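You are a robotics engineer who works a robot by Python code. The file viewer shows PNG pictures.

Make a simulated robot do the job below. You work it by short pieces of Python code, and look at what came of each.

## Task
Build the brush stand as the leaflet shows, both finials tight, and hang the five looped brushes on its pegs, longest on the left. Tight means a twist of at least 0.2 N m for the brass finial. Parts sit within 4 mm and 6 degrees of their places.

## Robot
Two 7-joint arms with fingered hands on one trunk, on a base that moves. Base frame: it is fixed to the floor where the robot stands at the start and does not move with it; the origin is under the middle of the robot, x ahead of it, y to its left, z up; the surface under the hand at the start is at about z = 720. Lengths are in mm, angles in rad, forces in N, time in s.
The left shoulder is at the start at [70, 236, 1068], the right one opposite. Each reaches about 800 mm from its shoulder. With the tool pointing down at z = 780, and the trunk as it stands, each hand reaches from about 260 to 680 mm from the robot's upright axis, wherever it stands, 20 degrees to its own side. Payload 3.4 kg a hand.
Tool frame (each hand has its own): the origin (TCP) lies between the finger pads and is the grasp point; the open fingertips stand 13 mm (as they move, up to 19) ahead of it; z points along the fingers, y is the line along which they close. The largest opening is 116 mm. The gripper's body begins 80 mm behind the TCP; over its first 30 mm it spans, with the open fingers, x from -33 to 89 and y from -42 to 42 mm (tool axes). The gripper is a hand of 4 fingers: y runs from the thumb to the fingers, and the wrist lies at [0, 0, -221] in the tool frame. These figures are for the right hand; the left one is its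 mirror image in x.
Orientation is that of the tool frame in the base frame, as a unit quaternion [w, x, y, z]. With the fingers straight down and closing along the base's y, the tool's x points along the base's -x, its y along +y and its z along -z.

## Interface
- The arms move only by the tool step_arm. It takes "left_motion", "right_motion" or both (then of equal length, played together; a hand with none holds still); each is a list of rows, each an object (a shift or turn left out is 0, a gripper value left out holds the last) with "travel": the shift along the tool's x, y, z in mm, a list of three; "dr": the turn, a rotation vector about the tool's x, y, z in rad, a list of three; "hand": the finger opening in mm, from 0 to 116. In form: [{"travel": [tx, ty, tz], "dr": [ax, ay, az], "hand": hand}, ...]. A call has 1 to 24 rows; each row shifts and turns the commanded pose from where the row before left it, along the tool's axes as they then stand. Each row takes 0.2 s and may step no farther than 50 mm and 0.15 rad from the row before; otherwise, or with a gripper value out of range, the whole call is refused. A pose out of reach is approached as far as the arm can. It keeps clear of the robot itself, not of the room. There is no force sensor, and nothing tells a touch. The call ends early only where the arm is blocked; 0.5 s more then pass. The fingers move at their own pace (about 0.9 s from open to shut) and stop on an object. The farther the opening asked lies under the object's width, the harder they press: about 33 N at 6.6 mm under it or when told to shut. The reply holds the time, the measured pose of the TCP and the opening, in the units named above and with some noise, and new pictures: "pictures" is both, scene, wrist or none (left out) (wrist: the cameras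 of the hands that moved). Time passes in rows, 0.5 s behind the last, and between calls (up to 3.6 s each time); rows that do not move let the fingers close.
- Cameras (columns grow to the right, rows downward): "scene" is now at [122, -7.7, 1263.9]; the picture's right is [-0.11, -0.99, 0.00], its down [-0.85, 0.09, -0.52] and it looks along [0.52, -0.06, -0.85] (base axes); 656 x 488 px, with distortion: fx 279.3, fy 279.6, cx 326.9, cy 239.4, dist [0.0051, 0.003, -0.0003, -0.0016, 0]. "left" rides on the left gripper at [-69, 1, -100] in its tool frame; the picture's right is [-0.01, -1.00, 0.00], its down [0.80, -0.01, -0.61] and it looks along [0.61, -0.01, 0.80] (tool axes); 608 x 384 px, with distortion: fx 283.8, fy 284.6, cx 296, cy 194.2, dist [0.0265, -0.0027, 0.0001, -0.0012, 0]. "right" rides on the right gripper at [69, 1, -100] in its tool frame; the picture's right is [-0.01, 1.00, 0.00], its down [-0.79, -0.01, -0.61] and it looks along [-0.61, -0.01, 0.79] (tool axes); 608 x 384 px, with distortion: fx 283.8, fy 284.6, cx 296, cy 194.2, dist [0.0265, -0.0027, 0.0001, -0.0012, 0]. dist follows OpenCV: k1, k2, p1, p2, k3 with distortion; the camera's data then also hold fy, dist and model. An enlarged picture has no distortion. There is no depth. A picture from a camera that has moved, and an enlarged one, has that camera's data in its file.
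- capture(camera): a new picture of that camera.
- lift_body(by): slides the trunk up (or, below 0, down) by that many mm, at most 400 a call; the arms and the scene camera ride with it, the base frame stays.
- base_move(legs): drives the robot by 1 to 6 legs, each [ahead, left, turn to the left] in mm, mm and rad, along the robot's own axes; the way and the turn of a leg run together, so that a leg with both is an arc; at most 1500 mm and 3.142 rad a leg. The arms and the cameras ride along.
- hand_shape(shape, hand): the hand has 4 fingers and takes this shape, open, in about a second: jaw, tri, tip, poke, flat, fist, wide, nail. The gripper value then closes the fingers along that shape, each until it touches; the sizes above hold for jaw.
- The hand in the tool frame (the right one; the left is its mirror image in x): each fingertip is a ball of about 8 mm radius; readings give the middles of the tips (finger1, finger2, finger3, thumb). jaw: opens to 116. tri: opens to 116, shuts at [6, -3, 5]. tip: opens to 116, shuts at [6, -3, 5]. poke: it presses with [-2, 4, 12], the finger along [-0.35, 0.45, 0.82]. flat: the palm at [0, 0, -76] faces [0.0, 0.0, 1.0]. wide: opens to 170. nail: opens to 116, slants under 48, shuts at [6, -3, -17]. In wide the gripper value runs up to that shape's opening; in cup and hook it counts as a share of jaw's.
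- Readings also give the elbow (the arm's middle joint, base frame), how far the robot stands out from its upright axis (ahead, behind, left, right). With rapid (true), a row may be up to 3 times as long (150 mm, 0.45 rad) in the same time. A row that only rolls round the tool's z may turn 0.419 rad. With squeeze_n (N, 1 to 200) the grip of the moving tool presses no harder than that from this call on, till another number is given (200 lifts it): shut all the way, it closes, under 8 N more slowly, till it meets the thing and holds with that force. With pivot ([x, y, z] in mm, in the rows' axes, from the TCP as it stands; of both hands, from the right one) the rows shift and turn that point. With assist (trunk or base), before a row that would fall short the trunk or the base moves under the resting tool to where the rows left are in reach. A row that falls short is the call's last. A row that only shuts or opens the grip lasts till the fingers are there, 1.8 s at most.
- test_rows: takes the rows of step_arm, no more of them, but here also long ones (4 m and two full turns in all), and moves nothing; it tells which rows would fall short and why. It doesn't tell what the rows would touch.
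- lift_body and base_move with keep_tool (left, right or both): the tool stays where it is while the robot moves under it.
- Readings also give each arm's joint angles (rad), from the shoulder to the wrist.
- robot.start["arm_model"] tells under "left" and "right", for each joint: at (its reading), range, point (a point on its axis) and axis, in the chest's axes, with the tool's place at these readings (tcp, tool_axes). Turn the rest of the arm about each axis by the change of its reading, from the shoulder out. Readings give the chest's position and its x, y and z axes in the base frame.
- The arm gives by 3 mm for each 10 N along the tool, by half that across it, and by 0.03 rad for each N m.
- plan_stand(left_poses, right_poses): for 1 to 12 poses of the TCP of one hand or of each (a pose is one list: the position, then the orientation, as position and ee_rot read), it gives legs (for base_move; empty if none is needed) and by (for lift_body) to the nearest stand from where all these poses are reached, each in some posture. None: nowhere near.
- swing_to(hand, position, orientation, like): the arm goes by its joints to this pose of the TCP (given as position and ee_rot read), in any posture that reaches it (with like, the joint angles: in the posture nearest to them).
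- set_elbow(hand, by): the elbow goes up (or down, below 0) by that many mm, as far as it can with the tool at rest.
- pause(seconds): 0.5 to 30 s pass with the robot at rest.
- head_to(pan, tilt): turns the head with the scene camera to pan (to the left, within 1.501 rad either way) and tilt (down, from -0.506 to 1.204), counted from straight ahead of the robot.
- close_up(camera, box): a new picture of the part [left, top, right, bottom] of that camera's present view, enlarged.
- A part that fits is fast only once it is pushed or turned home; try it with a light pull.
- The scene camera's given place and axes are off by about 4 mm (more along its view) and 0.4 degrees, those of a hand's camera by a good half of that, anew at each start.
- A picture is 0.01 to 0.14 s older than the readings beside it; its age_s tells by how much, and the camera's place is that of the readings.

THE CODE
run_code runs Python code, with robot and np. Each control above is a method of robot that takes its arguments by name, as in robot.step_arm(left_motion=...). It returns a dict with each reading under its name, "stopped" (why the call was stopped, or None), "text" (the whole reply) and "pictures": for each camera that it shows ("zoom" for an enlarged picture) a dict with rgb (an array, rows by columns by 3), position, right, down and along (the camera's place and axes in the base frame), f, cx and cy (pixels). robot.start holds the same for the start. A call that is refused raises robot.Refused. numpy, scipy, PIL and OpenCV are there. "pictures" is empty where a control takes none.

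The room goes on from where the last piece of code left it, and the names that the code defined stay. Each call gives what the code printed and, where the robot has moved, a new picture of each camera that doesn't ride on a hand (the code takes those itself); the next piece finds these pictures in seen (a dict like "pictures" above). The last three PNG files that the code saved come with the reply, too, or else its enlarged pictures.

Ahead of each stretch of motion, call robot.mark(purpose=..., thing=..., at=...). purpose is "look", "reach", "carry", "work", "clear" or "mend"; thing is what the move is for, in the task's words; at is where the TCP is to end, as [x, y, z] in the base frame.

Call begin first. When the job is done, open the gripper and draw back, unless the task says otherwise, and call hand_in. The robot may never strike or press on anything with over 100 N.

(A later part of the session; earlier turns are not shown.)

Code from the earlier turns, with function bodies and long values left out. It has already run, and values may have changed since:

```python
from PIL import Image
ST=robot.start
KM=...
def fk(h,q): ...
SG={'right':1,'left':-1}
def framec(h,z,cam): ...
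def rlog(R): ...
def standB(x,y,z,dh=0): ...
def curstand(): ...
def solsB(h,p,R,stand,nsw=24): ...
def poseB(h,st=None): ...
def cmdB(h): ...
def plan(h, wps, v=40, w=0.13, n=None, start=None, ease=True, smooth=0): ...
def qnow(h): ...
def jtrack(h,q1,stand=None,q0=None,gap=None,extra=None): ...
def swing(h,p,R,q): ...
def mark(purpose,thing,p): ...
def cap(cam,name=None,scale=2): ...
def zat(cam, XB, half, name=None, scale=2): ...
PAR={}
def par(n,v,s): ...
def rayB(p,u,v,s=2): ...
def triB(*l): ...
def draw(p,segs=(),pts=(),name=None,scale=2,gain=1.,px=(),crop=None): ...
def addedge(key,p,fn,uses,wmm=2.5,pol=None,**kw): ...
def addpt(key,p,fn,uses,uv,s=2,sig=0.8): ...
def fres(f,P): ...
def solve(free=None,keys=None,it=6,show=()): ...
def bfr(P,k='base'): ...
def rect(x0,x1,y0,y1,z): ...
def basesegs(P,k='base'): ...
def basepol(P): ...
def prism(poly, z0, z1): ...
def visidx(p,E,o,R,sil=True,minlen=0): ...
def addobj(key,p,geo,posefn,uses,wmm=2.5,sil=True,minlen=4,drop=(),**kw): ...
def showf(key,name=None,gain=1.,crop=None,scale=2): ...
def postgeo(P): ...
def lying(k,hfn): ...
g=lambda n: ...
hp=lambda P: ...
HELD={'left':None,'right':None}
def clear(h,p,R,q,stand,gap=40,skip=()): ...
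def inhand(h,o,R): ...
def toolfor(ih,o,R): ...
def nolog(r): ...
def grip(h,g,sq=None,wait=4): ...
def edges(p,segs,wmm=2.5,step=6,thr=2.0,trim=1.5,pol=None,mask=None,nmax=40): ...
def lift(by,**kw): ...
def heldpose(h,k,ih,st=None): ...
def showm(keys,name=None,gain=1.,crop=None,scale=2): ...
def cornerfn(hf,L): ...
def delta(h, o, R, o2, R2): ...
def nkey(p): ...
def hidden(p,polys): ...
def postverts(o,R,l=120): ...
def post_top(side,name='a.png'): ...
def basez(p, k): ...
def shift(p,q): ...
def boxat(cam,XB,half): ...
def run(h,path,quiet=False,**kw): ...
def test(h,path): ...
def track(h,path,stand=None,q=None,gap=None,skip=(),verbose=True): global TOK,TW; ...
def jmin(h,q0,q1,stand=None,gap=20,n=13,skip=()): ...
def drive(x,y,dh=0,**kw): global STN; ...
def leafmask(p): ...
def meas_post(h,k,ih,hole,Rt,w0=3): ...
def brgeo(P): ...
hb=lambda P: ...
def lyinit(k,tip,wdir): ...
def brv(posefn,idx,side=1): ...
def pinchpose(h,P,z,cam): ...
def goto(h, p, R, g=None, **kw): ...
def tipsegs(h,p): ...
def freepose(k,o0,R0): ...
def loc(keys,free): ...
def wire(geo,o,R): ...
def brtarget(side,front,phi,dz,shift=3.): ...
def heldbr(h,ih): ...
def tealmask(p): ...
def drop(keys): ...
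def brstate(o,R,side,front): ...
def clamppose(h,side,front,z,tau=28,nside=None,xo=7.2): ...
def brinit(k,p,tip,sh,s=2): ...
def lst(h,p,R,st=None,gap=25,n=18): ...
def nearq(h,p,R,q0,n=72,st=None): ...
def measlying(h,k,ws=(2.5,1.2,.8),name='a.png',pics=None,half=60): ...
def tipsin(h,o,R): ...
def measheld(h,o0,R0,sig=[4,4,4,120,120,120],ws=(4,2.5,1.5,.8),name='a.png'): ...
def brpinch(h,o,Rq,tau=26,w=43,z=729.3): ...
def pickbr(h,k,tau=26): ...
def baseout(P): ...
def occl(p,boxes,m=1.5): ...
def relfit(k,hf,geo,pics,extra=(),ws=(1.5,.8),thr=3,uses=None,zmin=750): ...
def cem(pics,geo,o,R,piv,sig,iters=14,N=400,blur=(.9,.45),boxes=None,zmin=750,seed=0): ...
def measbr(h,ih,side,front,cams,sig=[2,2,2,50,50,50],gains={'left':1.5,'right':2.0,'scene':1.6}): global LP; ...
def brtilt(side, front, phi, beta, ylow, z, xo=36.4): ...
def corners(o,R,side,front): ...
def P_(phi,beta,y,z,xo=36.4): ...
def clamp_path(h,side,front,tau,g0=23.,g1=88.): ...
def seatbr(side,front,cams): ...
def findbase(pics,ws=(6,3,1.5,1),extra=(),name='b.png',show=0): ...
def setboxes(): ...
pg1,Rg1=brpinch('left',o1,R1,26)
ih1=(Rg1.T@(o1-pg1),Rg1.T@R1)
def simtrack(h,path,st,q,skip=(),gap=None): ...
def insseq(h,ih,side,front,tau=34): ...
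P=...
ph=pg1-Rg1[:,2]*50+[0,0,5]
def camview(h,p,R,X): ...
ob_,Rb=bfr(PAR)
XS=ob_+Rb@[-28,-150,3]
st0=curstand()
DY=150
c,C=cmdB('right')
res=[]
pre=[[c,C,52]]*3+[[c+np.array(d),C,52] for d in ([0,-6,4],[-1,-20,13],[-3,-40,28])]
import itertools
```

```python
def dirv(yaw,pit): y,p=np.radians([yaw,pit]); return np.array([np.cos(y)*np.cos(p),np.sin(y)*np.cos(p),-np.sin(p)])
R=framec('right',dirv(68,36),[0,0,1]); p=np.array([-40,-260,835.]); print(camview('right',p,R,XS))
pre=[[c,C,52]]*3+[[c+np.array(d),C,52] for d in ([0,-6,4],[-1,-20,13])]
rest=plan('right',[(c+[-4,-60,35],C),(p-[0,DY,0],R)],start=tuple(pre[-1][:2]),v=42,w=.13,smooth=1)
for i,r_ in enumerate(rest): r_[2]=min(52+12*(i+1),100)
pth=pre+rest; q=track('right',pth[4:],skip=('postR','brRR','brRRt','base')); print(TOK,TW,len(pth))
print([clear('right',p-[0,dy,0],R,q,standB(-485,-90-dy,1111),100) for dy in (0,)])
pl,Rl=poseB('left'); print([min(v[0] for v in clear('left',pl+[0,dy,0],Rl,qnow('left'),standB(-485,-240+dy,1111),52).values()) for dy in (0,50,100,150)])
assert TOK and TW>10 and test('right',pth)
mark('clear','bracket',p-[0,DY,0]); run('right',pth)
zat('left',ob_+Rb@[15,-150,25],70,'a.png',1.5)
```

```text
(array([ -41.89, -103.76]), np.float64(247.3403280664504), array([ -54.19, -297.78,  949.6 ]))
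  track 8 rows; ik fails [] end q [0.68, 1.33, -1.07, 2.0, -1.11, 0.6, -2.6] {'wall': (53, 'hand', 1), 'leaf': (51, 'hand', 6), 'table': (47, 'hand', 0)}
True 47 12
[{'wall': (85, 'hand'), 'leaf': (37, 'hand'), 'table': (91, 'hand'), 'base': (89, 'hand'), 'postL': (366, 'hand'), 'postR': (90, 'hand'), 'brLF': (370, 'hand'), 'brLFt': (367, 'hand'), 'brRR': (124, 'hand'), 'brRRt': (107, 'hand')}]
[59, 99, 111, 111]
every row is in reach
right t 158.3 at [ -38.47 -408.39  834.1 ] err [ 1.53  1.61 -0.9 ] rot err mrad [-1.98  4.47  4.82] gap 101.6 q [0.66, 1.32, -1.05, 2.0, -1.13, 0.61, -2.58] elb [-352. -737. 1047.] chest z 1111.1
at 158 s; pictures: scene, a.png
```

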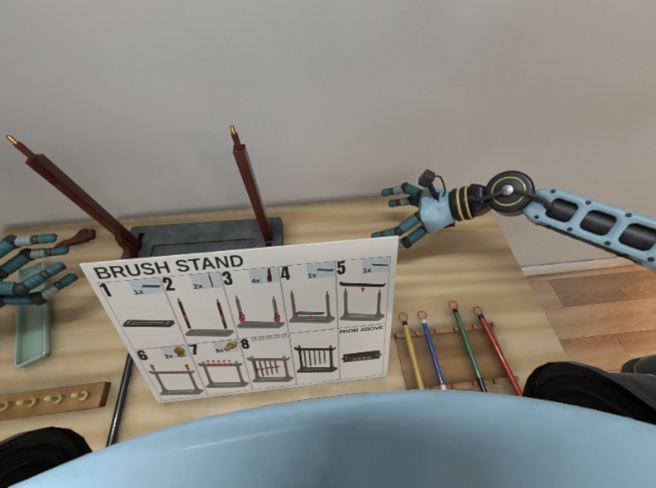

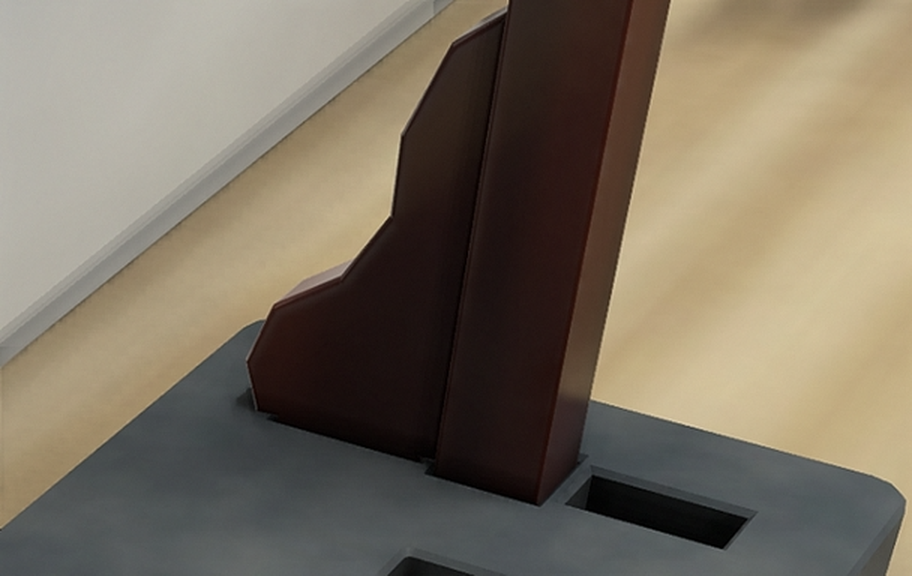

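```python
np.set_printoptions(precision=1,suppress=True,linewidth=160)
mark('reach','bracket',pg1)
drive(-486,-90)
s1=cap('scene','a.png')
```

```text
stand [-486.2  -76.1 1111.6] [-6.1  1.5  1.9]
left t 159.6 at [-88.9 355.9 872.7] err [0. 0. 0.] rot err mrad [0. 0. 0.] gap 51.7 q [0.33, 1.67, -1.1, 1.39, 0.25, 1.32, 2.43] elb [-406.  426. 1118.] chest z 1111.6
right t 159.6 at [ -37.1 -246.1  834. ] err [0. 0. 0.] rot err mrad [0. 0. 0.] gap 101.6 q [0.65, 1.32, -1.04, 2.0, -1.12, 0.61, -2.59] elb [-351. -577. 1050.] chest z 1111.6
at 160 s; pictures: scene, a.png
```

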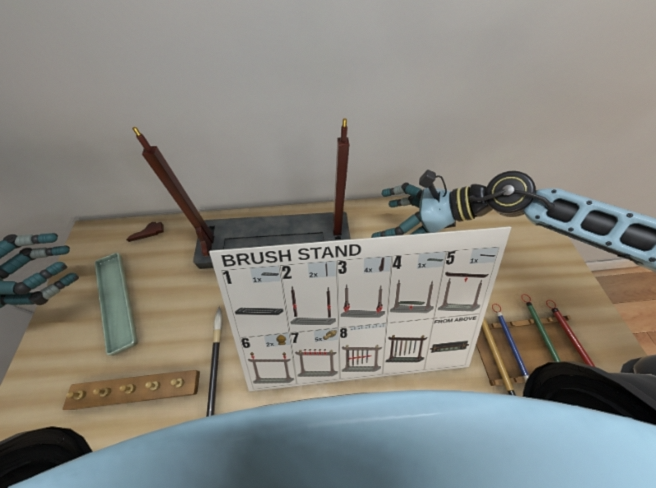

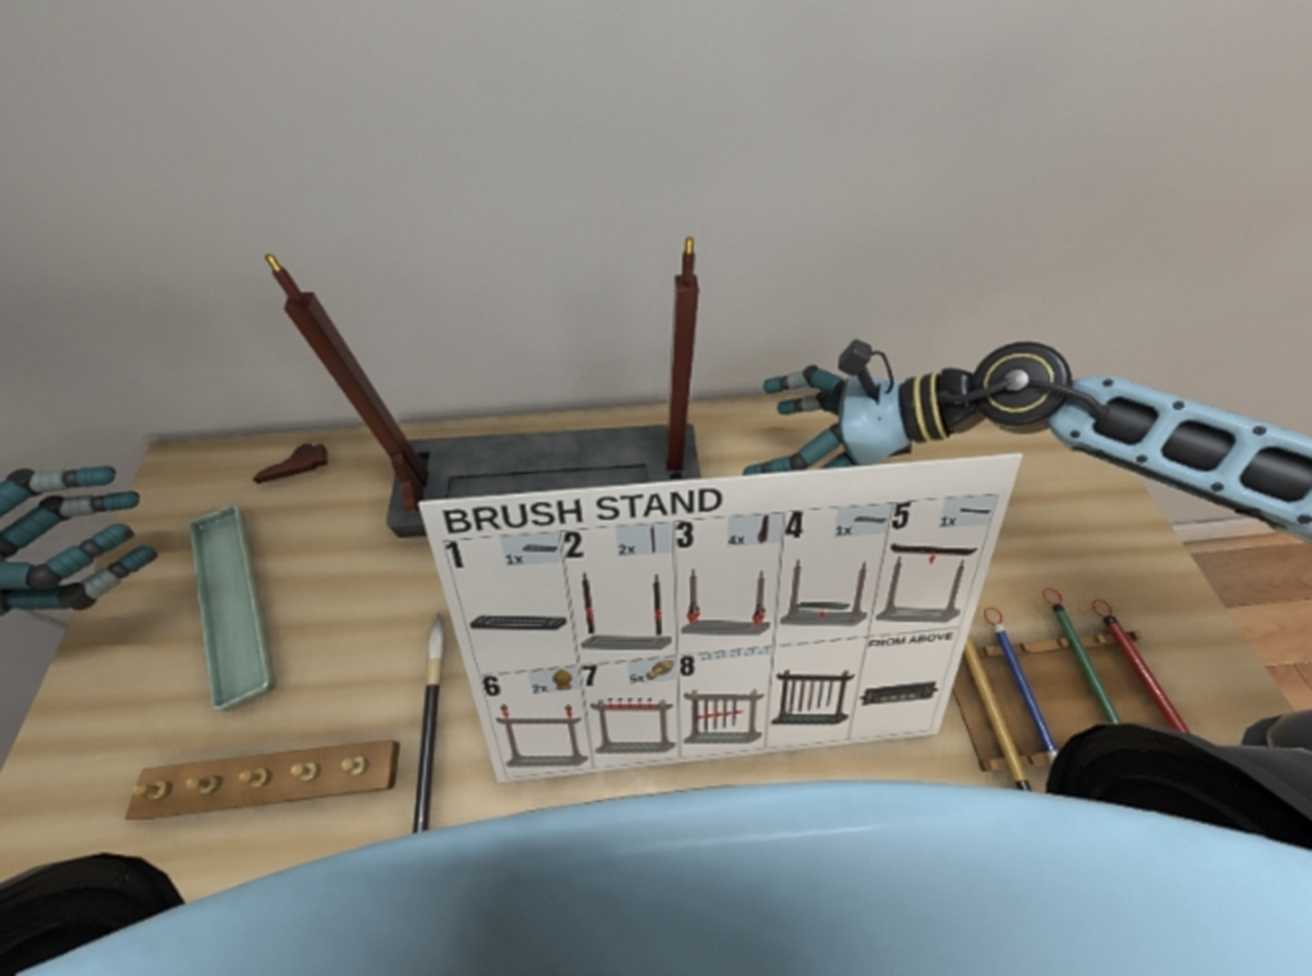

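```python
findbase([zat('scene',ob_+[0,0,0],215),zat('right',XS,110)],ws=(3,1.5,1),name='b.png',show=1)
o1,R1=measlying('scene','br1',ws=(3,1.5,1),half=70)
pg1,Rg1=brpinch('left',o1,R1,26); ph=pg1-Rg1[:,2]*48+[0,0,5]
q0=qnow('left')
for q in solsB('left',ph,Rg1,curstand(),18):
    if q[2]<-.5 and q[4]<0: print(q.round(2).tolist(),jmin('left',q0,q,gap=52)); jtrack('left',q)
```

```text
base [ -1.4   0.5 749.6 -28.7] change [-1.   0.8 -0.2 -1. ] [0.5 0.5 0.2 1.4]
br1 [ 51.5 291.2 212.1] change [ 0.2 -0.  -4.2] points 91 median px 0.32
[0.9, 0.95, -0.8, 0.96, -1.54, 1.49, 0.05] 13
  joint path {'wall': (13, 'hand', np.float64(1.0)), 'leaf': (223, 'upper', np.float64(1.0)), 'table': (34, 'hand', np.float64(0.75)), 'base': (118, 'hand', np.float64(0.75)), 'postL': (124, 'hand', np.float64(0.65)), 'postR': (423, 'hand', np.float64(0.65)), 'brLF': (131, 'hand', np.float64(0.7)), 'brLFt': (126, 'hand', np.float64(0.65)), 'brRR': (429, 'hand', np.float64(0.7)), 'brRRt': (427, 'hand', np.float64(0.65))} mid [[-81.0, 325.0, 841.0], [-53.0, 317.0, 809.0], [-7.0, 325.0, 789.0]]
[1.17, 1.03, -1.33, 0.96, -1.22, 1.34, 0.02] 13
  joint path {'wall': (13, 'hand', np.float64(1.0)), 'leaf': (229, 'upper', np.float64(1.0)), 'table': (23, 'hand', np.float64(0.7)), 'base': (113, 'hand', np.float64(0.8)), 'postL': (125, 'hand', np.float64(0.7)), 'postR': (424, 'hand', np.float64(0.7)), 'brLF': (129, 'hand', np.float64(0.75)), 'brLFt': (127, 'hand', np.float64(0.7)), 'brRR': (429, 'hand', np.float64(0.7)), 'brRRt': (428, 'hand', np.float64(0.7))} mid [[-83.0, 333.0, 833.0], [-57.0, 322.0, 797.0], [-13.0, 324.0, 779.0]]
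[1.5, 1.02, -1.91, 0.96, -0.88, 1.21, -0.06] 9
  joint path {'wall': (13, 'hand', np.float64(1.0)), 'leaf': (231, 'upper', np.float64(1.0)), 'table': (8, 'hand', np.float64(0.7)), 'base': (98, 'hand', np.float64(0.75)), 'postL': (113, 'hand', np.float64(0.75)), 'postR': (413, 'hand', np.float64(0.7)), 'brLF': (116, 'hand', np.float64(0.7)), 'brLFt': (115, 'hand', np.float64(0.75)), 'brRR': (417, 'hand', np.float64(0.7)), 'brRRt': (417, 'hand', np.float64(0.7))} mid [[-83.0, 334.0, 822.0], [-57.0, 313.0, 782.0], [-14.0, 312.0, 766.0]]
[1.75, 0.93, -2.42, 0.96, -0.52, 1.11, -0.18] -9
  joint path {'wall': (13, 'hand', np.float64(1.0)), 'leaf': (211, 'hand', np.float64(0.6)), 'table': (-10, 'hand', np.float64(0.7)), 'base': (72, 'hand', np.float64(0.65)), 'postL': (91, 'hand', np.float64(0.7)), 'postR': (390, 'hand', np.float64(0.7)), 'brLF': (92, 'hand', np.float64(0.7)), 'brLFt': (92, 'hand', np.float64(0.7)), 'brRR': (394, 'hand', np.float64(0.7)), 'brRRt': (394, 'hand', np.float64(0.7))} mid [[-83.0, 326.0, 809.0], [-57.0, 291.0, 764.0], [-15.0, 288.0, 751.0]]
at 160 s; pictures: b.png, a.png
```

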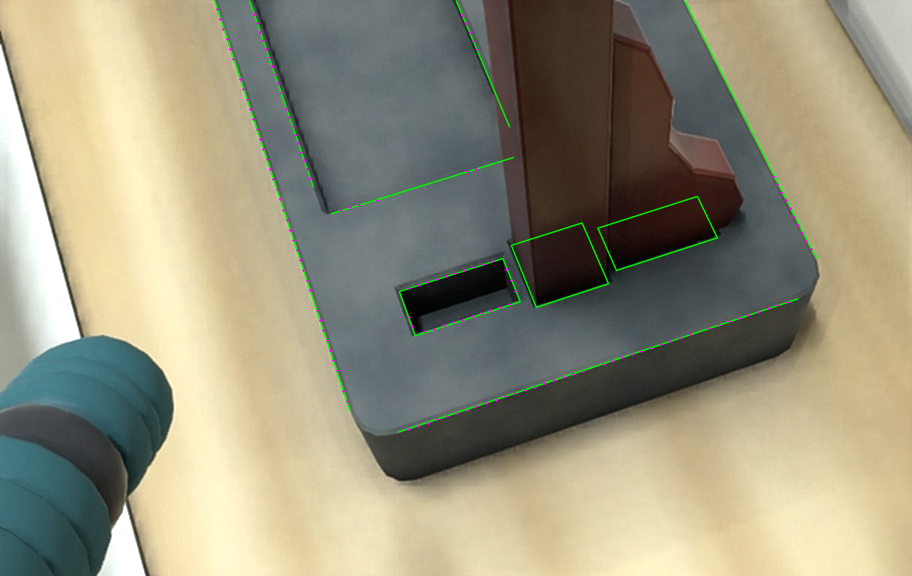

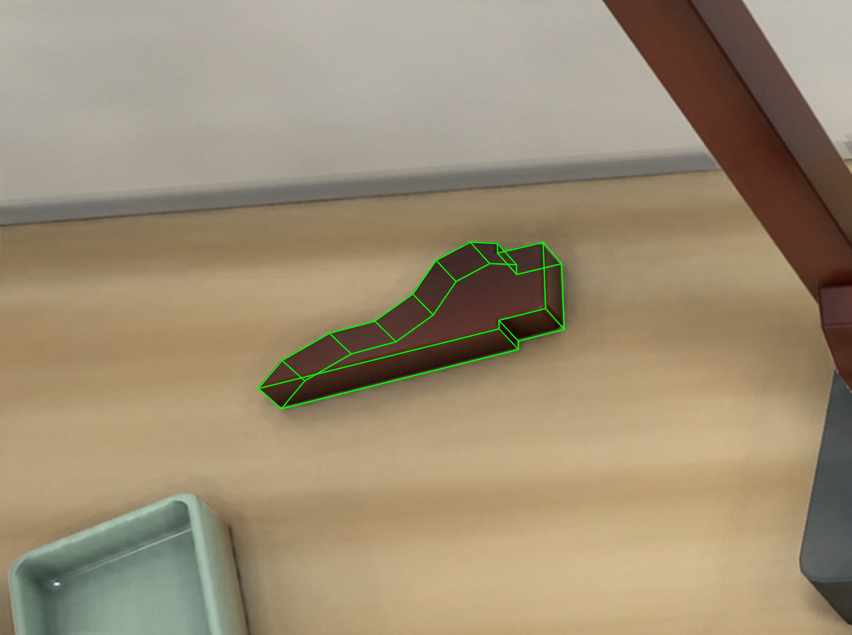

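```python
ph=pg1-Rg1[:,2]*52+[-3,0,8]
q=nearq('left',ph,Rg1,[0.9,0.95,-0.8,0.96,-1.54,1.49,0.05],36); print(q.round(2),jmin('left',q0,q,gap=52)); jtrack('left',q)
mark('reach','bracket',pg1); swing('left',ph,Rg1,q)
o1,R1=measlying('left','br1',ws=(2.5,1.2,.8))
```

```text
[ 0.9  1.  -0.8  1.  -1.5  1.5  0.1] 16
  joint path {'wall': (16, 'hand', np.float64(1.0)), 'leaf': (226, 'upper', np.float64(1.0)), 'table': (40, 'hand', np.float64(0.7)), 'base': (120, 'hand', np.float64(0.75)), 'postL': (124, 'hand', np.float64(0.65)), 'postR': (423, 'hand', np.float64(0.6)), 'brLF': (133, 'hand', np.float64(0.7)), 'brLFt': (125, 'hand', np.float64(0.65)), 'brRR': (429, 'hand', np.float64(0.7)), 'brRRt': (427, 'hand', np.float64(0.65))} mid [[-82.0, 324.0, 843.0], [-55.0, 316.0, 813.0], [-10.0, 325.0, 795.0]]
left t 162.8 at [ 45.9 341.8 796.3] err [ 1.2 -0.6 -0.6] rot err mrad [-0.8  2.8  3.6] gap 52.2 q [0.9, 0.98, -0.79, 0.99, -1.52, 1.5, 0.06] elb [-276.  370. 1018.] chest z 1110.9
br1 [ 49.6 291.6 211.5] change [-1.9  0.4 -0.6] points 136 median px 0.49
at 163 s; pictures: scene, a.png
```

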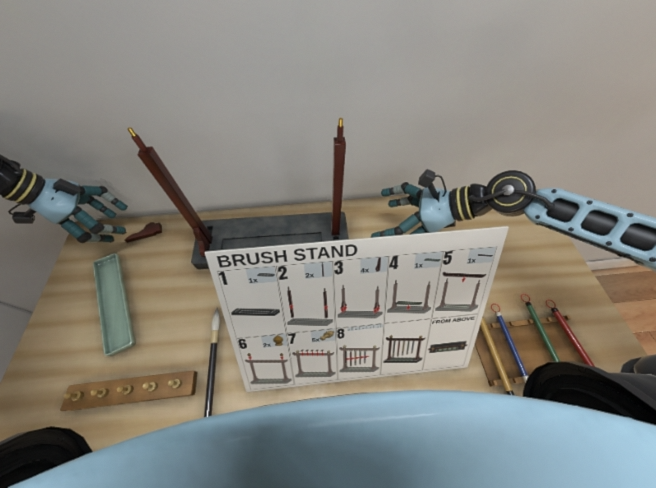

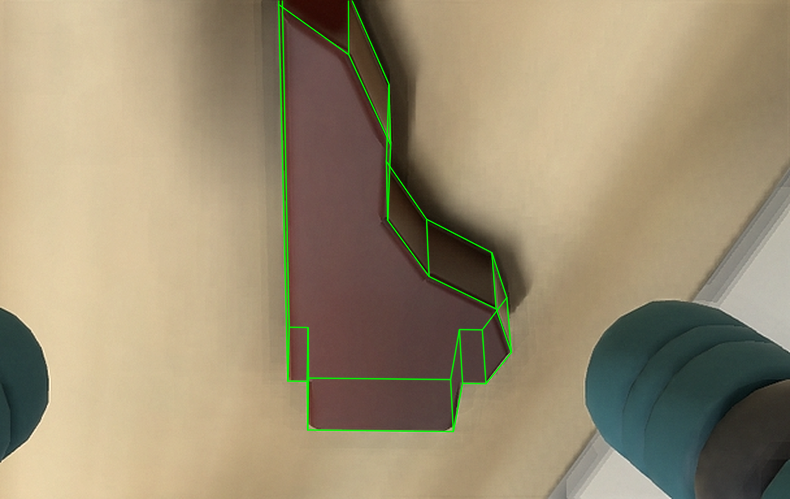

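```python
o,R,pp=pickbr('left','br1',26)
IB=inhand('left',o,R); heldbr('left',IB); print(IB[0],1000*rlog(IB[1].T@ih1[1]))
```

```text
track 6 rows; ik fails [] end q [0.85, 0.88, -0.82, 0.89, -1.55, 1.39, 0.01] {'wall': (17, 'hand', 0), 'table': (3, 'hand', 5)}
left t 164.6 at [ 51.1 319.3 742.9] err [ 0.5 -1.3  1.3] rot err mrad [-0.8  2.8  4.2] gap 28.1 q [0.85, 0.89, -0.82, 0.91, -1.54, 1.39, 0.02] elb [-261.  354.  998.] chest z 1111.0
br1 [ 50.6 290.6 213. ] change [ 1.1 -1.1  1.5] points 132 median px 0.43
  tips in part [[-15.7, 42.9, 6.0], [-15.7, 8.3, 21.9], [28.4, 8.9, 21.4], [28.7, 43.0, 5.2]]
left t 166.4 at [ 51.  319.4 742.4] err [ 0.4 -1.2  0.8] rot err mrad [-0.9  5.5  3.6] gap 8.0 q [0.85, 0.89, -0.82, 0.9, -1.54, 1.4, 0.02] elb [-261.  354.  998.] chest z 1110.9
  tips [[-18.9, 13.0, 4.1], [18.8, 4.9, 3.6], [19.5, -5.5, 3.9], [-17.4, -12.2, 4.3]]
left t 167.4 at [ 52.5 319.3 754.2] err [ 1.9 -1.3 -0.4] rot err mrad [0.5 4.2 3.9] gap 8.0 q [0.86, 0.91, -0.82, 0.93, -1.54, 1.41, 0.04] elb [-266.  356. 1004.] chest z 1110.9
[[-18.9, 13.0, 4.1], [19.0, 5.3, 3.9], [19.5, -5.5, 3.9], [-17.4, -12.2, 4.3]]
k [ 1.5 -0.6 -1.3 38.6 -7.7 15.3] [ 0.2  0.5  0.5  7.7 10.1  2.2] points 82 median px 0.49
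  tips in part [[-5.7, 44.1, 5.9], [1.9, 10.7, 23.7], [12.7, 10.1, 23.7], [19.4, 42.4, 5.9]]
[17.3  6.6 29.9] [-34.6  19.7 -13. ]
at 167 s; pictures: scene, b.png, a.png
```

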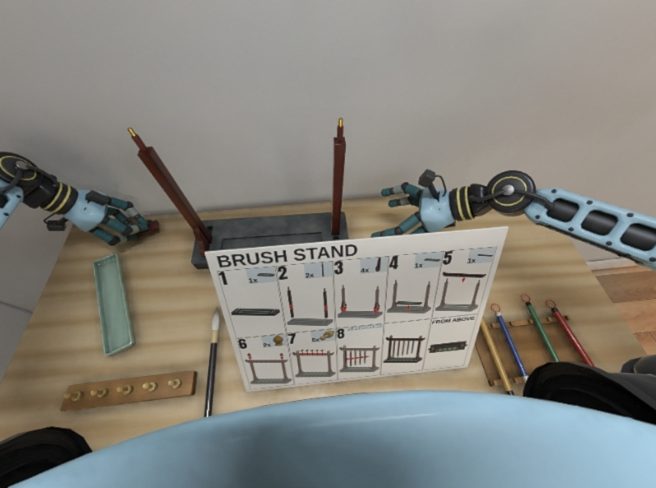

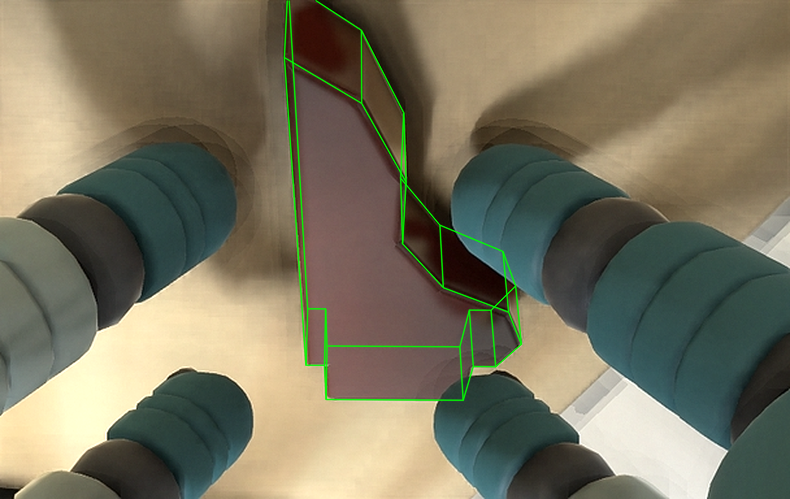

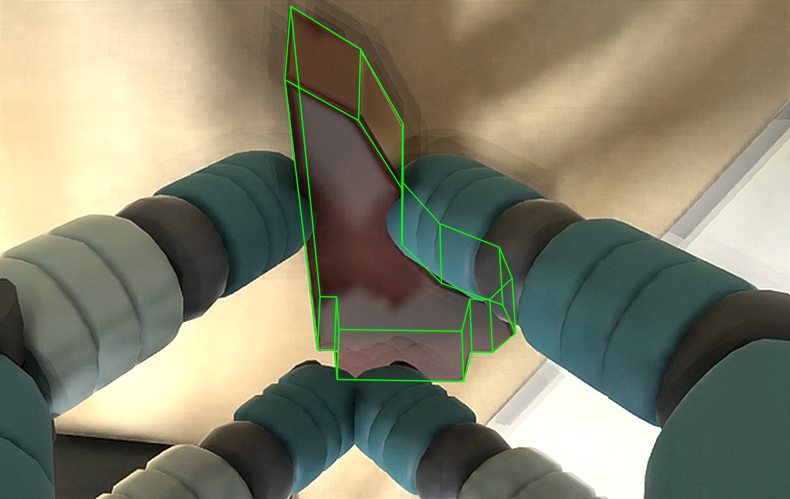

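```python
st=curstand(); c,C=cmdB('left'); SK=('table','base','postR','brRR','brRRt')
P=insseq('left',IB,-1,True,48); pP,RP=P[0][:2]
goods=[]
for q in solsB('left',pP,RP,st,36):
    hh=HELD['left']; HELD['left']=None; ok,mj,w,Q=simtrack('left',P,st,q,skip=SK); HELD['left']=hh
    if ok and mj>.1 and all(v[0]>14 for v in w.values()): goods.append(q); print(q.round(2).tolist(),mj,w)
res=[]
for up in ([-25,5,55],[-70,10,70]):
  l0=plan('left',[(c+[-3,0,20],C),(c+up,C)],v=30); ok,mj,w,Q=simtrack('left',l0,st,qnow('left'),skip=('table',)); qa=Q[-1]
  for qg in goods:
    for x,y,z in itertools.product((-70,-100,-130),(-60,40,140,240),(860,920)):
        A=np.array([x,y,z],float); back=plan('left',[(np.array([-65,min(y,-20),max(z-30,860)]),RP),(A,RP)],start=(pP,RP),v=45,ease=False)
        ok,mj,w,Q=simtrack('left',back,st,qg,skip=('table',),gap=10)
        if not ok: continue
        m2=min([v[0] for v in w.values()]+[35]); 
        if m2<14: continue
        m1=jmin('left',qa,Q[-1],gap=10,n=15); res.append((min(m1,m2),m1,m2,up,(x,y,z),Q[-1].round(2).tolist(),qg.round(2).tolist()))
for r in sorted(res,key=lambda r:-r[0])[:12]: print(r)
```

```text
[0.35, 0.4, -0.62, 1.83, 1.3, -1.0, 0.34] 0.66 {'leaf': (15, 'fore', 5), 'postL': (34, 'fore', 15)}
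[0.45, 0.51, -0.76, 1.83, 1.39, -0.87, 0.38] 0.69 {'leaf': (22, 'fore', 5), 'postL': (28, 'fore', 15)}
[0.58, 0.61, -0.93, 1.83, 1.49, -0.74, 0.4] 0.69 {'leaf': (27, 'fore', 5), 'postL': (23, 'fore', 15)}
[0.73, 0.68, -1.12, 1.83, 1.6, -0.61, 0.41] 0.69 {'leaf': (31, 'fore', 5), 'postL': (19, 'fore', 15)}
[0.91, 0.73, -1.34, 1.83, 1.74, -0.48, 0.38] 0.69 {'leaf': (33, 'fore', 5), 'postL': (16, 'fore', 15)}
(-43, -43, 22, [-70, 10, 70], (-130, 140, 860), [0.17, 1.68, -0.77, 2.06, 2.86, -0.8, -0.79], [0.58, 0.61, -0.93, 1.83, 1.49, -0.74, 0.4])
(-43, -43, 22, [-70, 10, 70], (-130, 140, 860), [0.17, 1.68, -0.77, 2.06, 2.86, -0.8, -0.79], [0.73, 0.68, -1.12, 1.83, 1.6, -0.61, 0.41])
(-45, -45, 27, [-70, 10, 70], (-130, 140, 920), [0.54, 1.79, -0.97, 2.15, 2.85, -0.85, -0.63], [0.58, 0.61, -0.93, 1.83, 1.49, -0.74, 0.4])
(-45, -45, 27, [-70, 10, 70], (-130, 140, 920), [0.51, 1.79, -0.94, 2.15, 2.86, -0.85, -0.64], [0.73, 0.68, -1.12, 1.83, 1.6, -0.61, 0.41])
(-46, -46, 22, [-70, 10, 70], (-130, 140, 860), [0.41, 1.66, -0.99, 2.06, 2.82, -0.8, -0.75], [0.91, 0.73, -1.34, 1.83, 1.74, -0.48, 0.38])
(-46, -46, 27, [-70, 10, 70], (-130, 140, 920), [0.59, 1.78, -1.01, 2.15, 2.84, -0.86, -0.61], [0.91, 0.73, -1.34, 1.83, 1.74, -0.48, 0.38])
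(-48, -48, 16, [-70, 10, 70], (-100, 40, 920), [0.45, 1.41, -0.74, 2.22, 2.3, -0.69, -0.04], [0.73, 0.68, -1.12, 1.83, 1.6, -0.61, 0.41])
(-48, -48, 25, [-70, 10, 70], (-70, -60, 920), [0.95, 1.06, -1.22, 2.14, 1.88, -0.57, 0.42], [0.91, 0.73, -1.34, 1.83, 1.74, -0.48, 0.38])
(-48, -48, 16, [-70, 10, 70], (-100, 40, 920), [0.71, 1.44, -1.01, 2.22, 2.37, -0.66, -0.09], [0.91, 0.73, -1.34, 1.83, 1.74, -0.48, 0.38])
(-49, -49, 29, [-70, 10, 70], (-70, -60, 860), [0.82, 1.02, -1.24, 2.05, 1.9, -0.51, 0.24], [0.91, 0.73, -1.34, 1.83, 1.74, -0.48, 0.38])
(-50, -50, 16, [-70, 10, 70], (-100, 40, 920), [0.19, 1.33, -0.44, 2.22, 2.18, -0.76, 0.04], [0.58, 0.61, -0.93, 1.83, 1.49, -0.74, 0.4])
(-51, -51, 22, [-70, 10, 70], (-130, 140, 860), [-0.66, 1.2, 0.31, 2.06, 2.29, -1.02, -0.35], [0.45, 0.51, -0.76, 1.83, 1.39, -0.87, 0.38])
at 167 s; pictures: none, as the robot has not moved
```

```python
np.set_printoptions(precision=2,suppress=True,linewidth=160)
hh=HELD['left']; HELD['left']=None
for q in goods:
    ok,mj,w,Q=simtrack('left',P,st,q,skip=SK); print(np.array(Q)[:,6]-np.pi)
for q in solsB('left',pP,RP,st,36):
    if q[6]>1 and q[5]>0:
        ok,mj,w,Q=simtrack('left',P,st,q,skip=SK)
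        if all(v[0]>5 for v in w.values()): print(q,ok,mj,w,np.array(Q)[:,6].max())
HELD['left']=hh
res=[]
for up in ([-150,20,90],[-200,30,110],[-250,0,130]):
  l0=plan('left',[(c+[-3,0,20],C),(c+up,C)],v=30); ok,mj,w,Q=simtrack('left',l0,st,qnow('left'),skip=('table',)); qa=Q[-1]; print(up,ok,qa)
  for qg in goods[1:4]:
    for x,y,z in itertools.product((-70,-100,-130),(-60,40,140,240),(860,920)):
        A=np.array([x,y,z],float); back=plan('left',[(np.array([-65,min(y,-20),max(z-30,860)]),RP),(A,RP)],start=(pP,RP),v=45,ease=False)
        ok,mj,w,Q=simtrack('left',back,st,qg,skip=('table',),gap=10)
        if not ok: continue
        m2=min([v[0] for v in w.values()]+[35]); 
        if m2<14: continue
        m1=jmin('left',qa,Q[-1],gap=10,n=15); res.append((min(m1,m2),m1,m2,up,(x,y,z),Q[-1].round(2).tolist(),qg.round(2).tolist()))
for r in sorted(res,key=lambda r:-r[0])[:8]: print(r)
```

```text
[-2.8  -2.98 -3.19 -3.24 -3.1  -2.96 -2.97 -2.83 -2.71 -2.61 -2.52 -2.45 -2.44 -2.44 -2.43 -2.42]
[-2.76 -2.97 -3.2  -3.25 -3.1  -2.94 -2.95 -2.8  -2.67 -2.57 -2.48 -2.42 -2.4  -2.4  -2.39 -2.38]
[-2.74 -2.98 -3.23 -3.29 -3.11 -2.93 -2.95 -2.79 -2.65 -2.55 -2.46 -2.39 -2.38 -2.38 -2.37 -2.36]
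[-2.73 -3.01 -3.29 -3.34 -3.16 -2.94 -2.97 -2.8  -2.65 -2.54 -2.46 -2.39 -2.37 -2.37 -2.36 -2.36]
[-2.76 -3.07 -3.36 -3.41 -3.22 -2.99 -3.03 -2.84 -2.68 -2.57 -2.48 -2.41 -2.38 -2.38 -2.38 -2.38]
[ 1.48  0.68 -2.01  1.83 -0.2   0.17  2.64] True 0.0 {'postL': (20, 'fore', 10)} 3.00197
[ 1.63  0.61 -2.2   1.83  0.63  0.2   1.92] True 0.0 {'postL': (23, 'fore', 11)} 2.9009364096650345
[ 1.76  0.52 -2.37  1.83  1.08  0.3   1.57] True 0.0 {'postL': (23, 'fore', 11)} 2.9010259745543987
[ 1.87  0.41 -2.51  1.83  1.32  0.42  1.43] True 0.0 {'postL': (23, 'fore', 11)} 2.9010259787842396
[-150, 20, 90] True [ 0.44  1.72 -0.76  1.75 -1.01  1.15  0.11]
[-200, 30, 110] True [ 0.47  1.98 -0.91  1.89 -0.81  1.06 -0.05]
[-250, 0, 130] True [ 0.57  2.2  -1.04  2.14 -0.74  0.98 -0.07]
(29, 33, 29, [-200, 30, 110], (-130, 240, 920), [0.81, 1.81, -1.24, 1.87, 2.86, -1.18, -0.73], [0.58, 0.61, -0.93, 1.83, 1.49, -0.74, 0.4])
(29, 33, 29, [-200, 30, 110], (-130, 240, 920), [0.81, 1.81, -1.24, 1.87, 2.86, -1.18, -0.73], [0.73, 0.68, -1.12, 1.83, 1.6, -0.61, 0.41])
(29, 67, 29, [-250, 0, 130], (-130, 240, 920), [0.81, 1.81, -1.24, 1.87, 2.86, -1.18, -0.73], [0.58, 0.61, -0.93, 1.83, 1.49, -0.74, 0.4])
(29, 67, 29, [-250, 0, 130], (-130, 240, 920), [0.81, 1.81, -1.24, 1.87, 2.86, -1.18, -0.73], [0.73, 0.68, -1.12, 1.83, 1.6, -0.61, 0.41])
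(28, 28, 30, [-250, 0, 130], (-100, 240, 860), [0.13, 1.63, -0.67, 1.68, 2.86, -1.14, -0.82], [0.58, 0.61, -0.93, 1.83, 1.49, -0.74, 0.4])
(28, 50, 28, [-250, 0, 130], (-100, 240, 920), [0.6, 1.72, -1.0, 1.77, 2.85, -1.19, -0.68], [0.58, 0.61, -0.93, 1.83, 1.49, -0.74, 0.4])
(28, 28, 30, [-250, 0, 130], (-100, 240, 860), [0.13, 1.63, -0.67, 1.68, 2.86, -1.14, -0.82], [0.73, 0.68, -1.12, 1.83, 1.6, -0.61, 0.41])
(28, 50, 28, [-250, 0, 130], (-100, 240, 920), [0.6, 1.72, -1.0, 1.77, 2.85, -1.19, -0.68], [0.73, 0.68, -1.12, 1.83, 1.6, -0.61, 0.41])
at 167 s; pictures: none, as the robot has not moved
```

```python
def jpath(h,q0,q1,st,n=11): return np.array([st[0]+st[1]@fk(h,q0+t*(q1-q0))[0] for t in np.linspace(0,1,n)])
def swok(Pp):
    a,b=Pp[0],Pp[-1]; d=b-a; t=np.clip((Pp-a)@d/(d@d+1e-9),0,1); dev=np.linalg.norm(Pp-a-t[:,None]*d,axis=1).max(); return dev,min(a[2],b[2])-Pp[:,2].min()
def via(h,qa,qg,st,gap=10,need=25,N=60,it=10,seed=0,skip=()):
    rg=np.random.default_rng(seed); lo,hi=KM[h]['rng'].T; mu=(qa+qg)/2; sd=np.full(7,.45); bst=(1e9,None)
    def cost(qm):
        m=min(jmin(h,qa,qm,st,gap,9,skip),jmin(h,qm,qg,st,gap,9,skip)); A,B=jpath(h,qa,qm,st),jpath(h,qm,qg,st); L=sum(np.linalg.norm(np.diff(X,axis=0),axis=1).sum() for X in (A,B))
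        pen=sum(max(0,d-170)+3*max(0,s-30) for d,s in (swok(A),swok(B)))
        return L+120*(np.abs(qm-qa).max()+np.abs(qg-qm).max())+40*(np.abs(qm-qa).sum()+np.abs(qg-qm).sum())+25*max(0,need-m)+10*pen,m,L
    for _ in range(it):
        V=np.clip(mu+sd*rg.standard_normal((N,7)),lo+.1,hi-.1); 
        if bst[1] is not None: V[0]=bst[1]
        cs=[cost(v) for v in V]; k=np.argsort([c[0] for c in cs]); E=V[k[:N//6]]; mu=E.mean(0); sd=.6*E.std(0)+.4*sd
        if cs[k[0]][0]<bst[0]: bst=(cs[k[0]][0],V[k[0]],cs[k[0]][1:])
    return bst
import time; t0=time.time()
l0=plan('left',[(c+[-3,0,20],C),(c+[-40,5,60],C)],v=30); ok,mj,w,Q=simtrack('left',l0,st,qnow('left'),skip=('table',)); qa=Q[-1]
pU,RU=toolfor(IB,*brtarget(-1,True,20,75)); pU=pU+[-15,10,0]; qU=simtrack('left',plan('left',[(pU,RU)],start=(pP,RP)),st,goods[2])[3][-1]; print(qa,qU,clear('left',pU,RU,qU,st,10))
for s in range(2):
    b=via('left',qa,qU,st,seed=s,it=14); print(b,jpath('left',qa,b[1],st,5).round().tolist(),jpath('left',b[1],qU,st,5).round().tolist(),time.time()-t0)
```

```text
[ 0.77  1.15 -0.75  1.29 -1.43  1.45  0.19] [ 0.59  0.68 -0.91  1.96  1.47 -0.76  0.51] {'wall': (125, 'hand'), 'leaf': (32, 'fore'), 'table': (107, 'held'), 'base': (75, 'held'), 'postL': (60, 'fore'), 'postR': (18, 'held'), 'brLF': (152, 'hand'), 'brLFt': (130, 'fore'), 'brRR': (69, 'held'), 'brRRt': (40, 'held')}
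(np.float64(1775.6413161899552), array([ 0.27,  1.45, -1.07,  2.01,  0.57,  0.87,  0.43]), (9, np.float64(595.9580256772679))) [[11.0, 326.0, 815.0], [-30.0, 216.0, 828.0], [-70.0, 140.0, 867.0], [-86.0, 105.0, 902.0], [-87.0, 102.0, 900.0]] [[-87.0, 102.0, 900.0], [-13.0, 71.0, 877.0], [20.0, 22.0, 855.0], [7.0, -49.0, 849.0], [-51.0, -120.0, 872.0]] 8.096866607666016
(np.float64(1681.7327143363195), array([ 0.17,  1.61, -1.09,  2.09,  0.32,  0.86,  0.32]), (15, np.float64(654.8819953502081))) [[11.0, 326.0, 815.0], [-43.0, 237.0, 812.0], [-99.0, 167.0, 830.0], [-138.0, 125.0, 853.0], [-162.0, 107.0, 859.0]] [[-162.0, 107.0, 859.0], [-59.0, 82.0, 845.0], [-2.0, 40.0, 832.0], [2.0, -34.0, 834.0], [-51.0, -120.0, 872.0]] 15.958240509033203
at 167 s; pictures: none, as the robot has not moved
```

```python
out=[]
for up,du in (([-40,5,60],[-30,30,30]),([-90,10,70],[-15,10,0]),([-90,10,70],[-30,30,30])):
    l0=plan('left',[(c+[-3,0,20],C),(c+up,C)],v=30); qa=simtrack('left',l0,st,qnow('left'),skip=('table',))[3][-1]
    pU=toolfor(IB,*brtarget(-1,True,20,75))[0]+du; qU=simtrack('left',plan('left',[(pU,RU)],start=(pP,RP)),st,goods[2])[3][-1]
    b=via('left',qa,qU,st,need=32,N=90,it=22,skip=('postR',)); out.append((up,du,qa,qU,b)); print(up,du,b,jpath('left',qa,b[1],st,5).round().tolist(),jpath('left',b[1],qU,st,5).round().tolist())
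    jtrack('left',b[1],st,qa,10); jtrack('left',qU,st,b[1],10)
```

```text
[-40, 5, 60] [-30, 30, 30] (np.float64(1581.8374890497182), array([ 0.22,  1.84, -1.21,  2.23,  0.4 ,  0.79,  1.17]), (29, np.float64(647.5892269157871))) [[11.0, 326.0, 815.0], [-49.0, 247.0, 817.0], [-112.0, 183.0, 836.0], [-156.0, 145.0, 859.0], [-185.0, 133.0, 861.0]] [[-185.0, 133.0, 861.0], [-88.0, 104.0, 845.0], [-31.0, 56.0, 840.0], [-23.0, -18.0, 854.0], [-66.0, -100.0, 902.0]]
  joint path {'wall': (62, 'hand', np.float64(0.0)), 'leaf': (47, 'held', np.float64(1.0)), 'table': (65, 'held', np.float64(0.1)), 'base': (48, 'held', np.float64(0.35)), 'postL': (43, 'held', np.float64(0.3)), 'postR': (274, 'held', np.float64(0.75)), 'brLF': (38, 'held', np.float64(0.35)), 'brLFt': (32, 'held', np.float64(0.35)), 'brRR': (294, 'held', np.float64(0.7)), 'brRRt': (286, 'held', np.float64(0.75))} mid [[-49.0, 247.0, 817.0], [-112.0, 183.0, 836.0], [-156.0, 145.0, 859.0]]
  joint path {'wall': (101, 'held', np.float64(0.6)), 'leaf': (29, 'hand', np.float64(0.5)), 'table': (76, 'held', np.float64(0.5)), 'base': (45, 'held', np.float64(0.45)), 'postL': (27, 'hand', np.float64(0.45)), 'postR': (38, 'held', np.float64(0.95)), 'brLF': (58, 'hand', np.float64(0.35)), 'brLFt': (39, 'hand', np.float64(0.35)), 'brRR': (88, 'held', np.float64(0.9)), 'brRRt': (63, 'held', np.float64(0.95))} mid [[-88.0, 104.0, 845.0], [-31.0, 56.0, 840.0], [-23.0, -18.0, 854.0]]
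[-90, 10, 70] [-15, 10, 0] (np.float64(1419.184087305781), array([ 0.3 ,  1.64, -1.08,  2.26,  0.68,  0.56,  1.04]), (29, np.float64(567.1600665972852))) [[-39.0, 331.0, 825.0], [-66.0, 213.0, 850.0], [-87.0, 136.0, 892.0], [-94.0, 100.0, 917.0], [-103.0, 89.0, 900.0]] [[-103.0, 89.0, 900.0], [-43.0, 66.0, 873.0], [-12.0, 21.0, 852.0], [-14.0, -46.0, 849.0], [-51.0, -120.0, 872.0]]
  joint path {'wall': (112, 'hand', np.float64(0.0)), 'leaf': (33, 'hand', np.float64(1.0)), 'table': (76, 'held', np.float64(0.0)), 'base': (75, 'held', np.float64(0.2)), 'postL': (28, 'held', np.float64(0.3)), 'postR': (210, 'held', np.float64(0.9)), 'brLF': (61, 'held', np.float64(0.25)), 'brLFt': (29, 'held', np.float64(0.25)), 'brRR': (238, 'held', np.float64(1.0)), 'brRRt': (225, 'held', np.float64(1.0))} mid [[-66.0, 213.0, 850.0], [-87.0, 136.0, 892.0], [-94.0, 100.0, 917.0]]
  joint path {'wall': (88, 'held', np.float64(0.55)), 'leaf': (29, 'hand', np.float64(0.35)), 'table': (82, 'held', np.float64(0.7)), 'base': (51, 'held', np.float64(0.65)), 'postL': (29, 'hand', np.float64(0.3)), 'postR': (14, 'held', np.float64(0.95)), 'brLF': (63, 'hand', np.float64(0.55)), 'brLFt': (37, 'hand', np.float64(0.55)), 'brRR': (57, 'held', np.float64(0.9)), 'brRRt': (32, 'held', np.float64(0.95))} mid [[-43.0, 66.0, 873.0], [-12.0, 21.0, 852.0], [-14.0, -46.0, 849.0]]
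[-90, 10, 70] [-30, 30, 30] (np.float64(1344.0529640712812), array([ 0.29,  1.66, -1.09,  2.25,  0.75,  0.67,  1.04]), (32, np.float64(548.0742677359697))) [[-39.0, 331.0, 825.0], [-72.0, 213.0, 851.0], [-98.0, 136.0, 897.0], [-102.0, 103.0, 928.0], [-103.0, 96.0, 916.0]] [[-103.0, 96.0, 916.0], [-46.0, 68.0, 892.0], [-18.0, 23.0, 876.0], [-25.0, -38.0, 877.0], [-66.0, -100.0, 902.0]]
  joint path {'wall': (112, 'hand', np.float64(0.0)), 'leaf': (36, 'held', np.float64(0.8)), 'table': (76, 'held', np.float64(0.0)), 'base': (75, 'held', np.float64(0.2)), 'postL': (36, 'held', np.float64(0.25)), 'postR': (214, 'held', np.float64(0.85)), 'brLF': (61, 'held', np.float64(0.25)), 'brLFt': (32, 'held', np.float64(0.25)), 'brRR': (249, 'held', np.float64(1.0)), 'brRRt': (234, 'held', np.float64(1.0))} mid [[-72.0, 213.0, 851.0], [-98.0, 136.0, 897.0], [-102.0, 103.0, 928.0]]
  joint path {'wall': (96, 'held', np.float64(0.5)), 'leaf': (33, 'hand', np.float64(0.35)), 'table': (110, 'held', np.float64(0.65)), 'base': (79, 'held', np.float64(0.6)), 'postL': (30, 'hand', np.float64(0.3)), 'postR': (36, 'held', np.float64(0.95)), 'brLF': (82, 'hand', np.float64(0.45)), 'brLFt': (55, 'hand', np.float64(0.5)), 'brRR': (93, 'held', np.float64(0.85)), 'brRRt': (64, 'held', np.float64(0.9))} mid [[-46.0, 68.0, 892.0], [-18.0, 23.0, 876.0], [-25.0, -38.0, 877.0]]
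at 167 s; pictures: none, as the robot has not moved
```

```python
np.set_printoptions(precision=1,suppress=True,linewidth=160)
def fkB(h,q,st=None): st=st or curstand(); p,R,_,_=fk(h,q); return st[0]+st[1]@p,st[1]@R
up,du,qa,qU,b=out[2]; qm=b[1]
pF=toolfor(IB,*brtilt(-1,True,20,11,4.2,12))[0]
mark('carry','bracket',pF)
run('left',plan('left',[(c+[-3,0,20],C),(c+up,C)],v=35,smooth=1))
print(jmin('left',qnow('left'),qm,gap=10)); assert jmin('left',qnow('left'),qm,gap=10)>22
swing('left',*fkB('left',qm),qm)
m=jmin('left',qnow('left'),qU,gap=10); print(m); assert m>22
swing('left',*fkB('left',qU),qU); print(ST['left_fingertips'])
cap('left','a.png',1.5);
```

```text
left t 169.0 at [-38.7 327.4 824.2] err [ 0.7 -3.2 -0.4] rot err mrad [-0.4  1.2 -2.8] gap 8.1 q [0.59, 1.39, -0.72, 1.54, -1.27, 1.33, 0.21] elb [-365.  422. 1066.] chest z 1110.9
33
left t 172.6 at [-101.9   96.9  917.2] err [1.  0.4 0.9] rot err mrad [ 2.5 -0.   1.4] gap 8.2 q [0.33, 1.66, -1.13, 2.26, 0.74, 0.68, 1.04] elb [-408.  430. 1116.] chest z 1110.2
30
left t 175.8 at [ -66.2 -101.2  901.8] err [ 0.4  0.2 -0.1] rot err mrad [-2.9 -1.7  1.6] gap 7.6 q [0.56, 0.78, -0.84, 2.09, 1.5, -0.79, 0.57] elb [-289.  331.  944.] chest z 1111.3
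[[-18.9, 12.3, 4.2], [18.8, 5.5, 4.4], [19.4, -6.0, 2.7], [-18.0, -12.0, 3.6]]
at 176 s; pictures: scene, a.png
```

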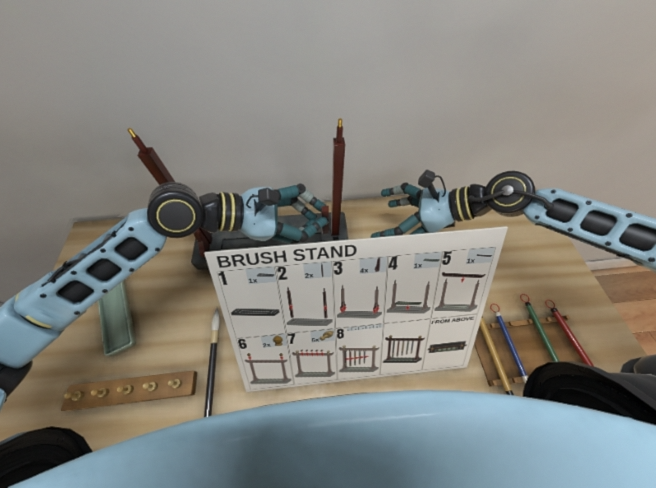

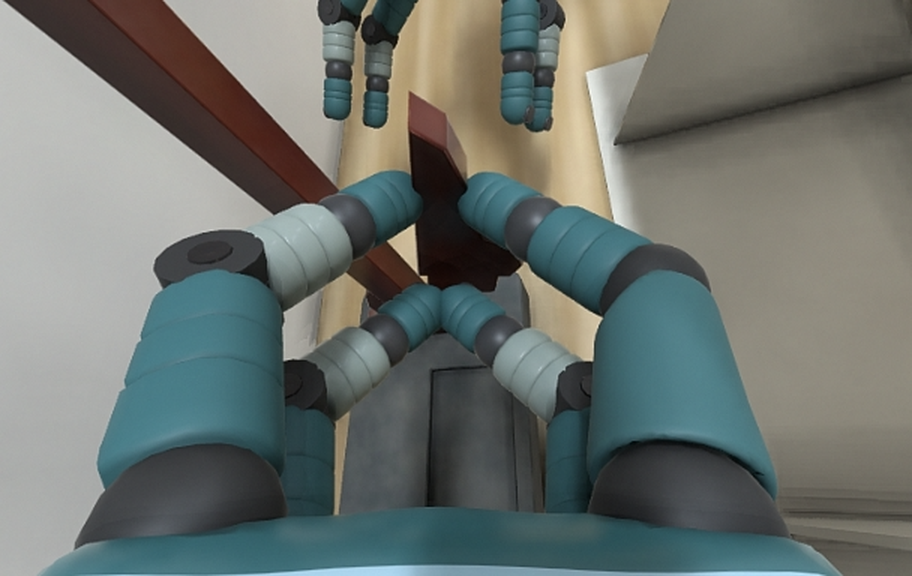

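```python
t,T=poseB('left'); o,R=t+T@IB[0],T@IB[1]
par('k',np.zeros(6),[2,2,2,60,60,60]); pics=[zat('left',o+R@[12,25,0],62),zat('right',o+R@[12,25,0],70)]
cc=[cem(pics,brgeo(PAR),o,R,t+T@[-19,0,5],[1.5,1.5,1.5,60,40,40],seed=s) for s in range(2)]; o2,R2,_=max(cc,key=lambda x:x[2]); print(o2-o,1000*rlog(R2@R.T),[x[2] for x in cc]); tipsin('left',o2,R2)
Image.fromarray(np.hstack([draw(p,wire(brgeo(PAR),o2,R2),gain=1.8,scale=1.5,crop=[210,0,700,576]) for p in pics])).save('b.png')
```

```text
[ 0.  -3.3  1.1] [-62.  -25.   13.4] [72.88502009217598, 71.14100014131374]
  tips in part [[-6.0, 43.4, 6.6], [1.0, 11.0, 26.0], [12.4, 11.5, 27.9], [18.3, 43.2, 7.9]]
at 176 s; pictures: b.png
```

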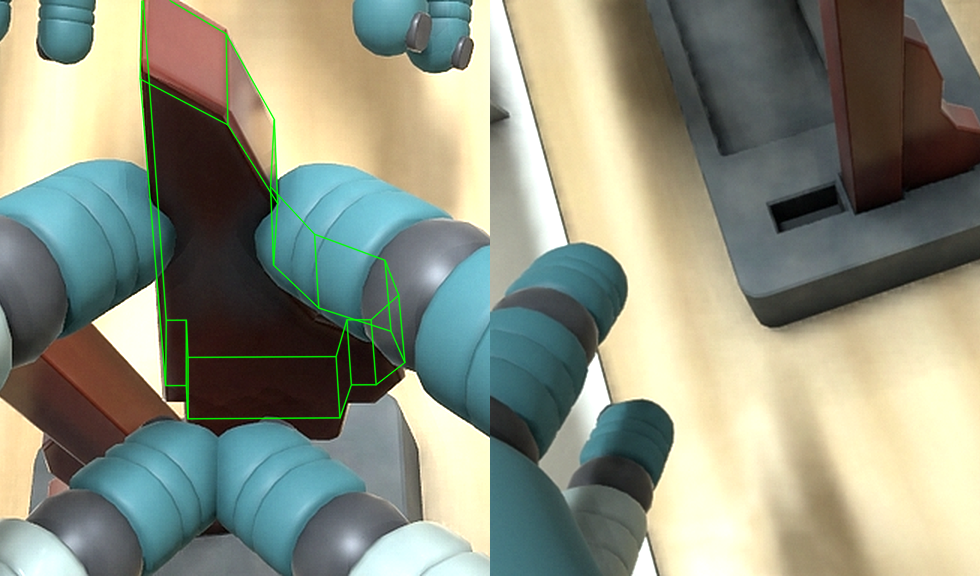

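```python
pics=[zat('left',o+R@[12,25,0],70),zat('scene',o+R@[12,25,0],70)]
cc=[cem(pics,brgeo(PAR),o,R,t+T@[-19,0,5],[1.5,1.5,1.5,150,60,60],seed=s,iters=18) for s in range(4)]; print([(round(x[2],1),(1000*rlog(x[1]@R.T)).round()) for x in cc]); o2,R2,_=max(cc,key=lambda x:x[2]); print(o2-o,1000*rlog(R2@R.T)); tipsin('left',o2,R2)
Image.fromarray(np.hstack([draw(p,wire(brgeo(PAR),o2,R2),gain=1.8,scale=1.5,crop=[210,0,700,576]) for p in pics])).save('b.png')
```

```text
[(162.5, array([ -6., -27., -25.])), (162.9, array([ -6., -27., -28.])), (164.1, array([ -7., -26., -28.])), (162.0, array([ -7., -28., -33.]))]
[-0.3 -0.9  1. ] [ -6.6 -25.7 -28.4]
  tips in part [[-5.9, 43.0, 6.2], [2.1, 9.9, 23.9], [13.6, 10.4, 25.2], [18.4, 42.8, 6.1]]
at 176 s; pictures: b.png
```

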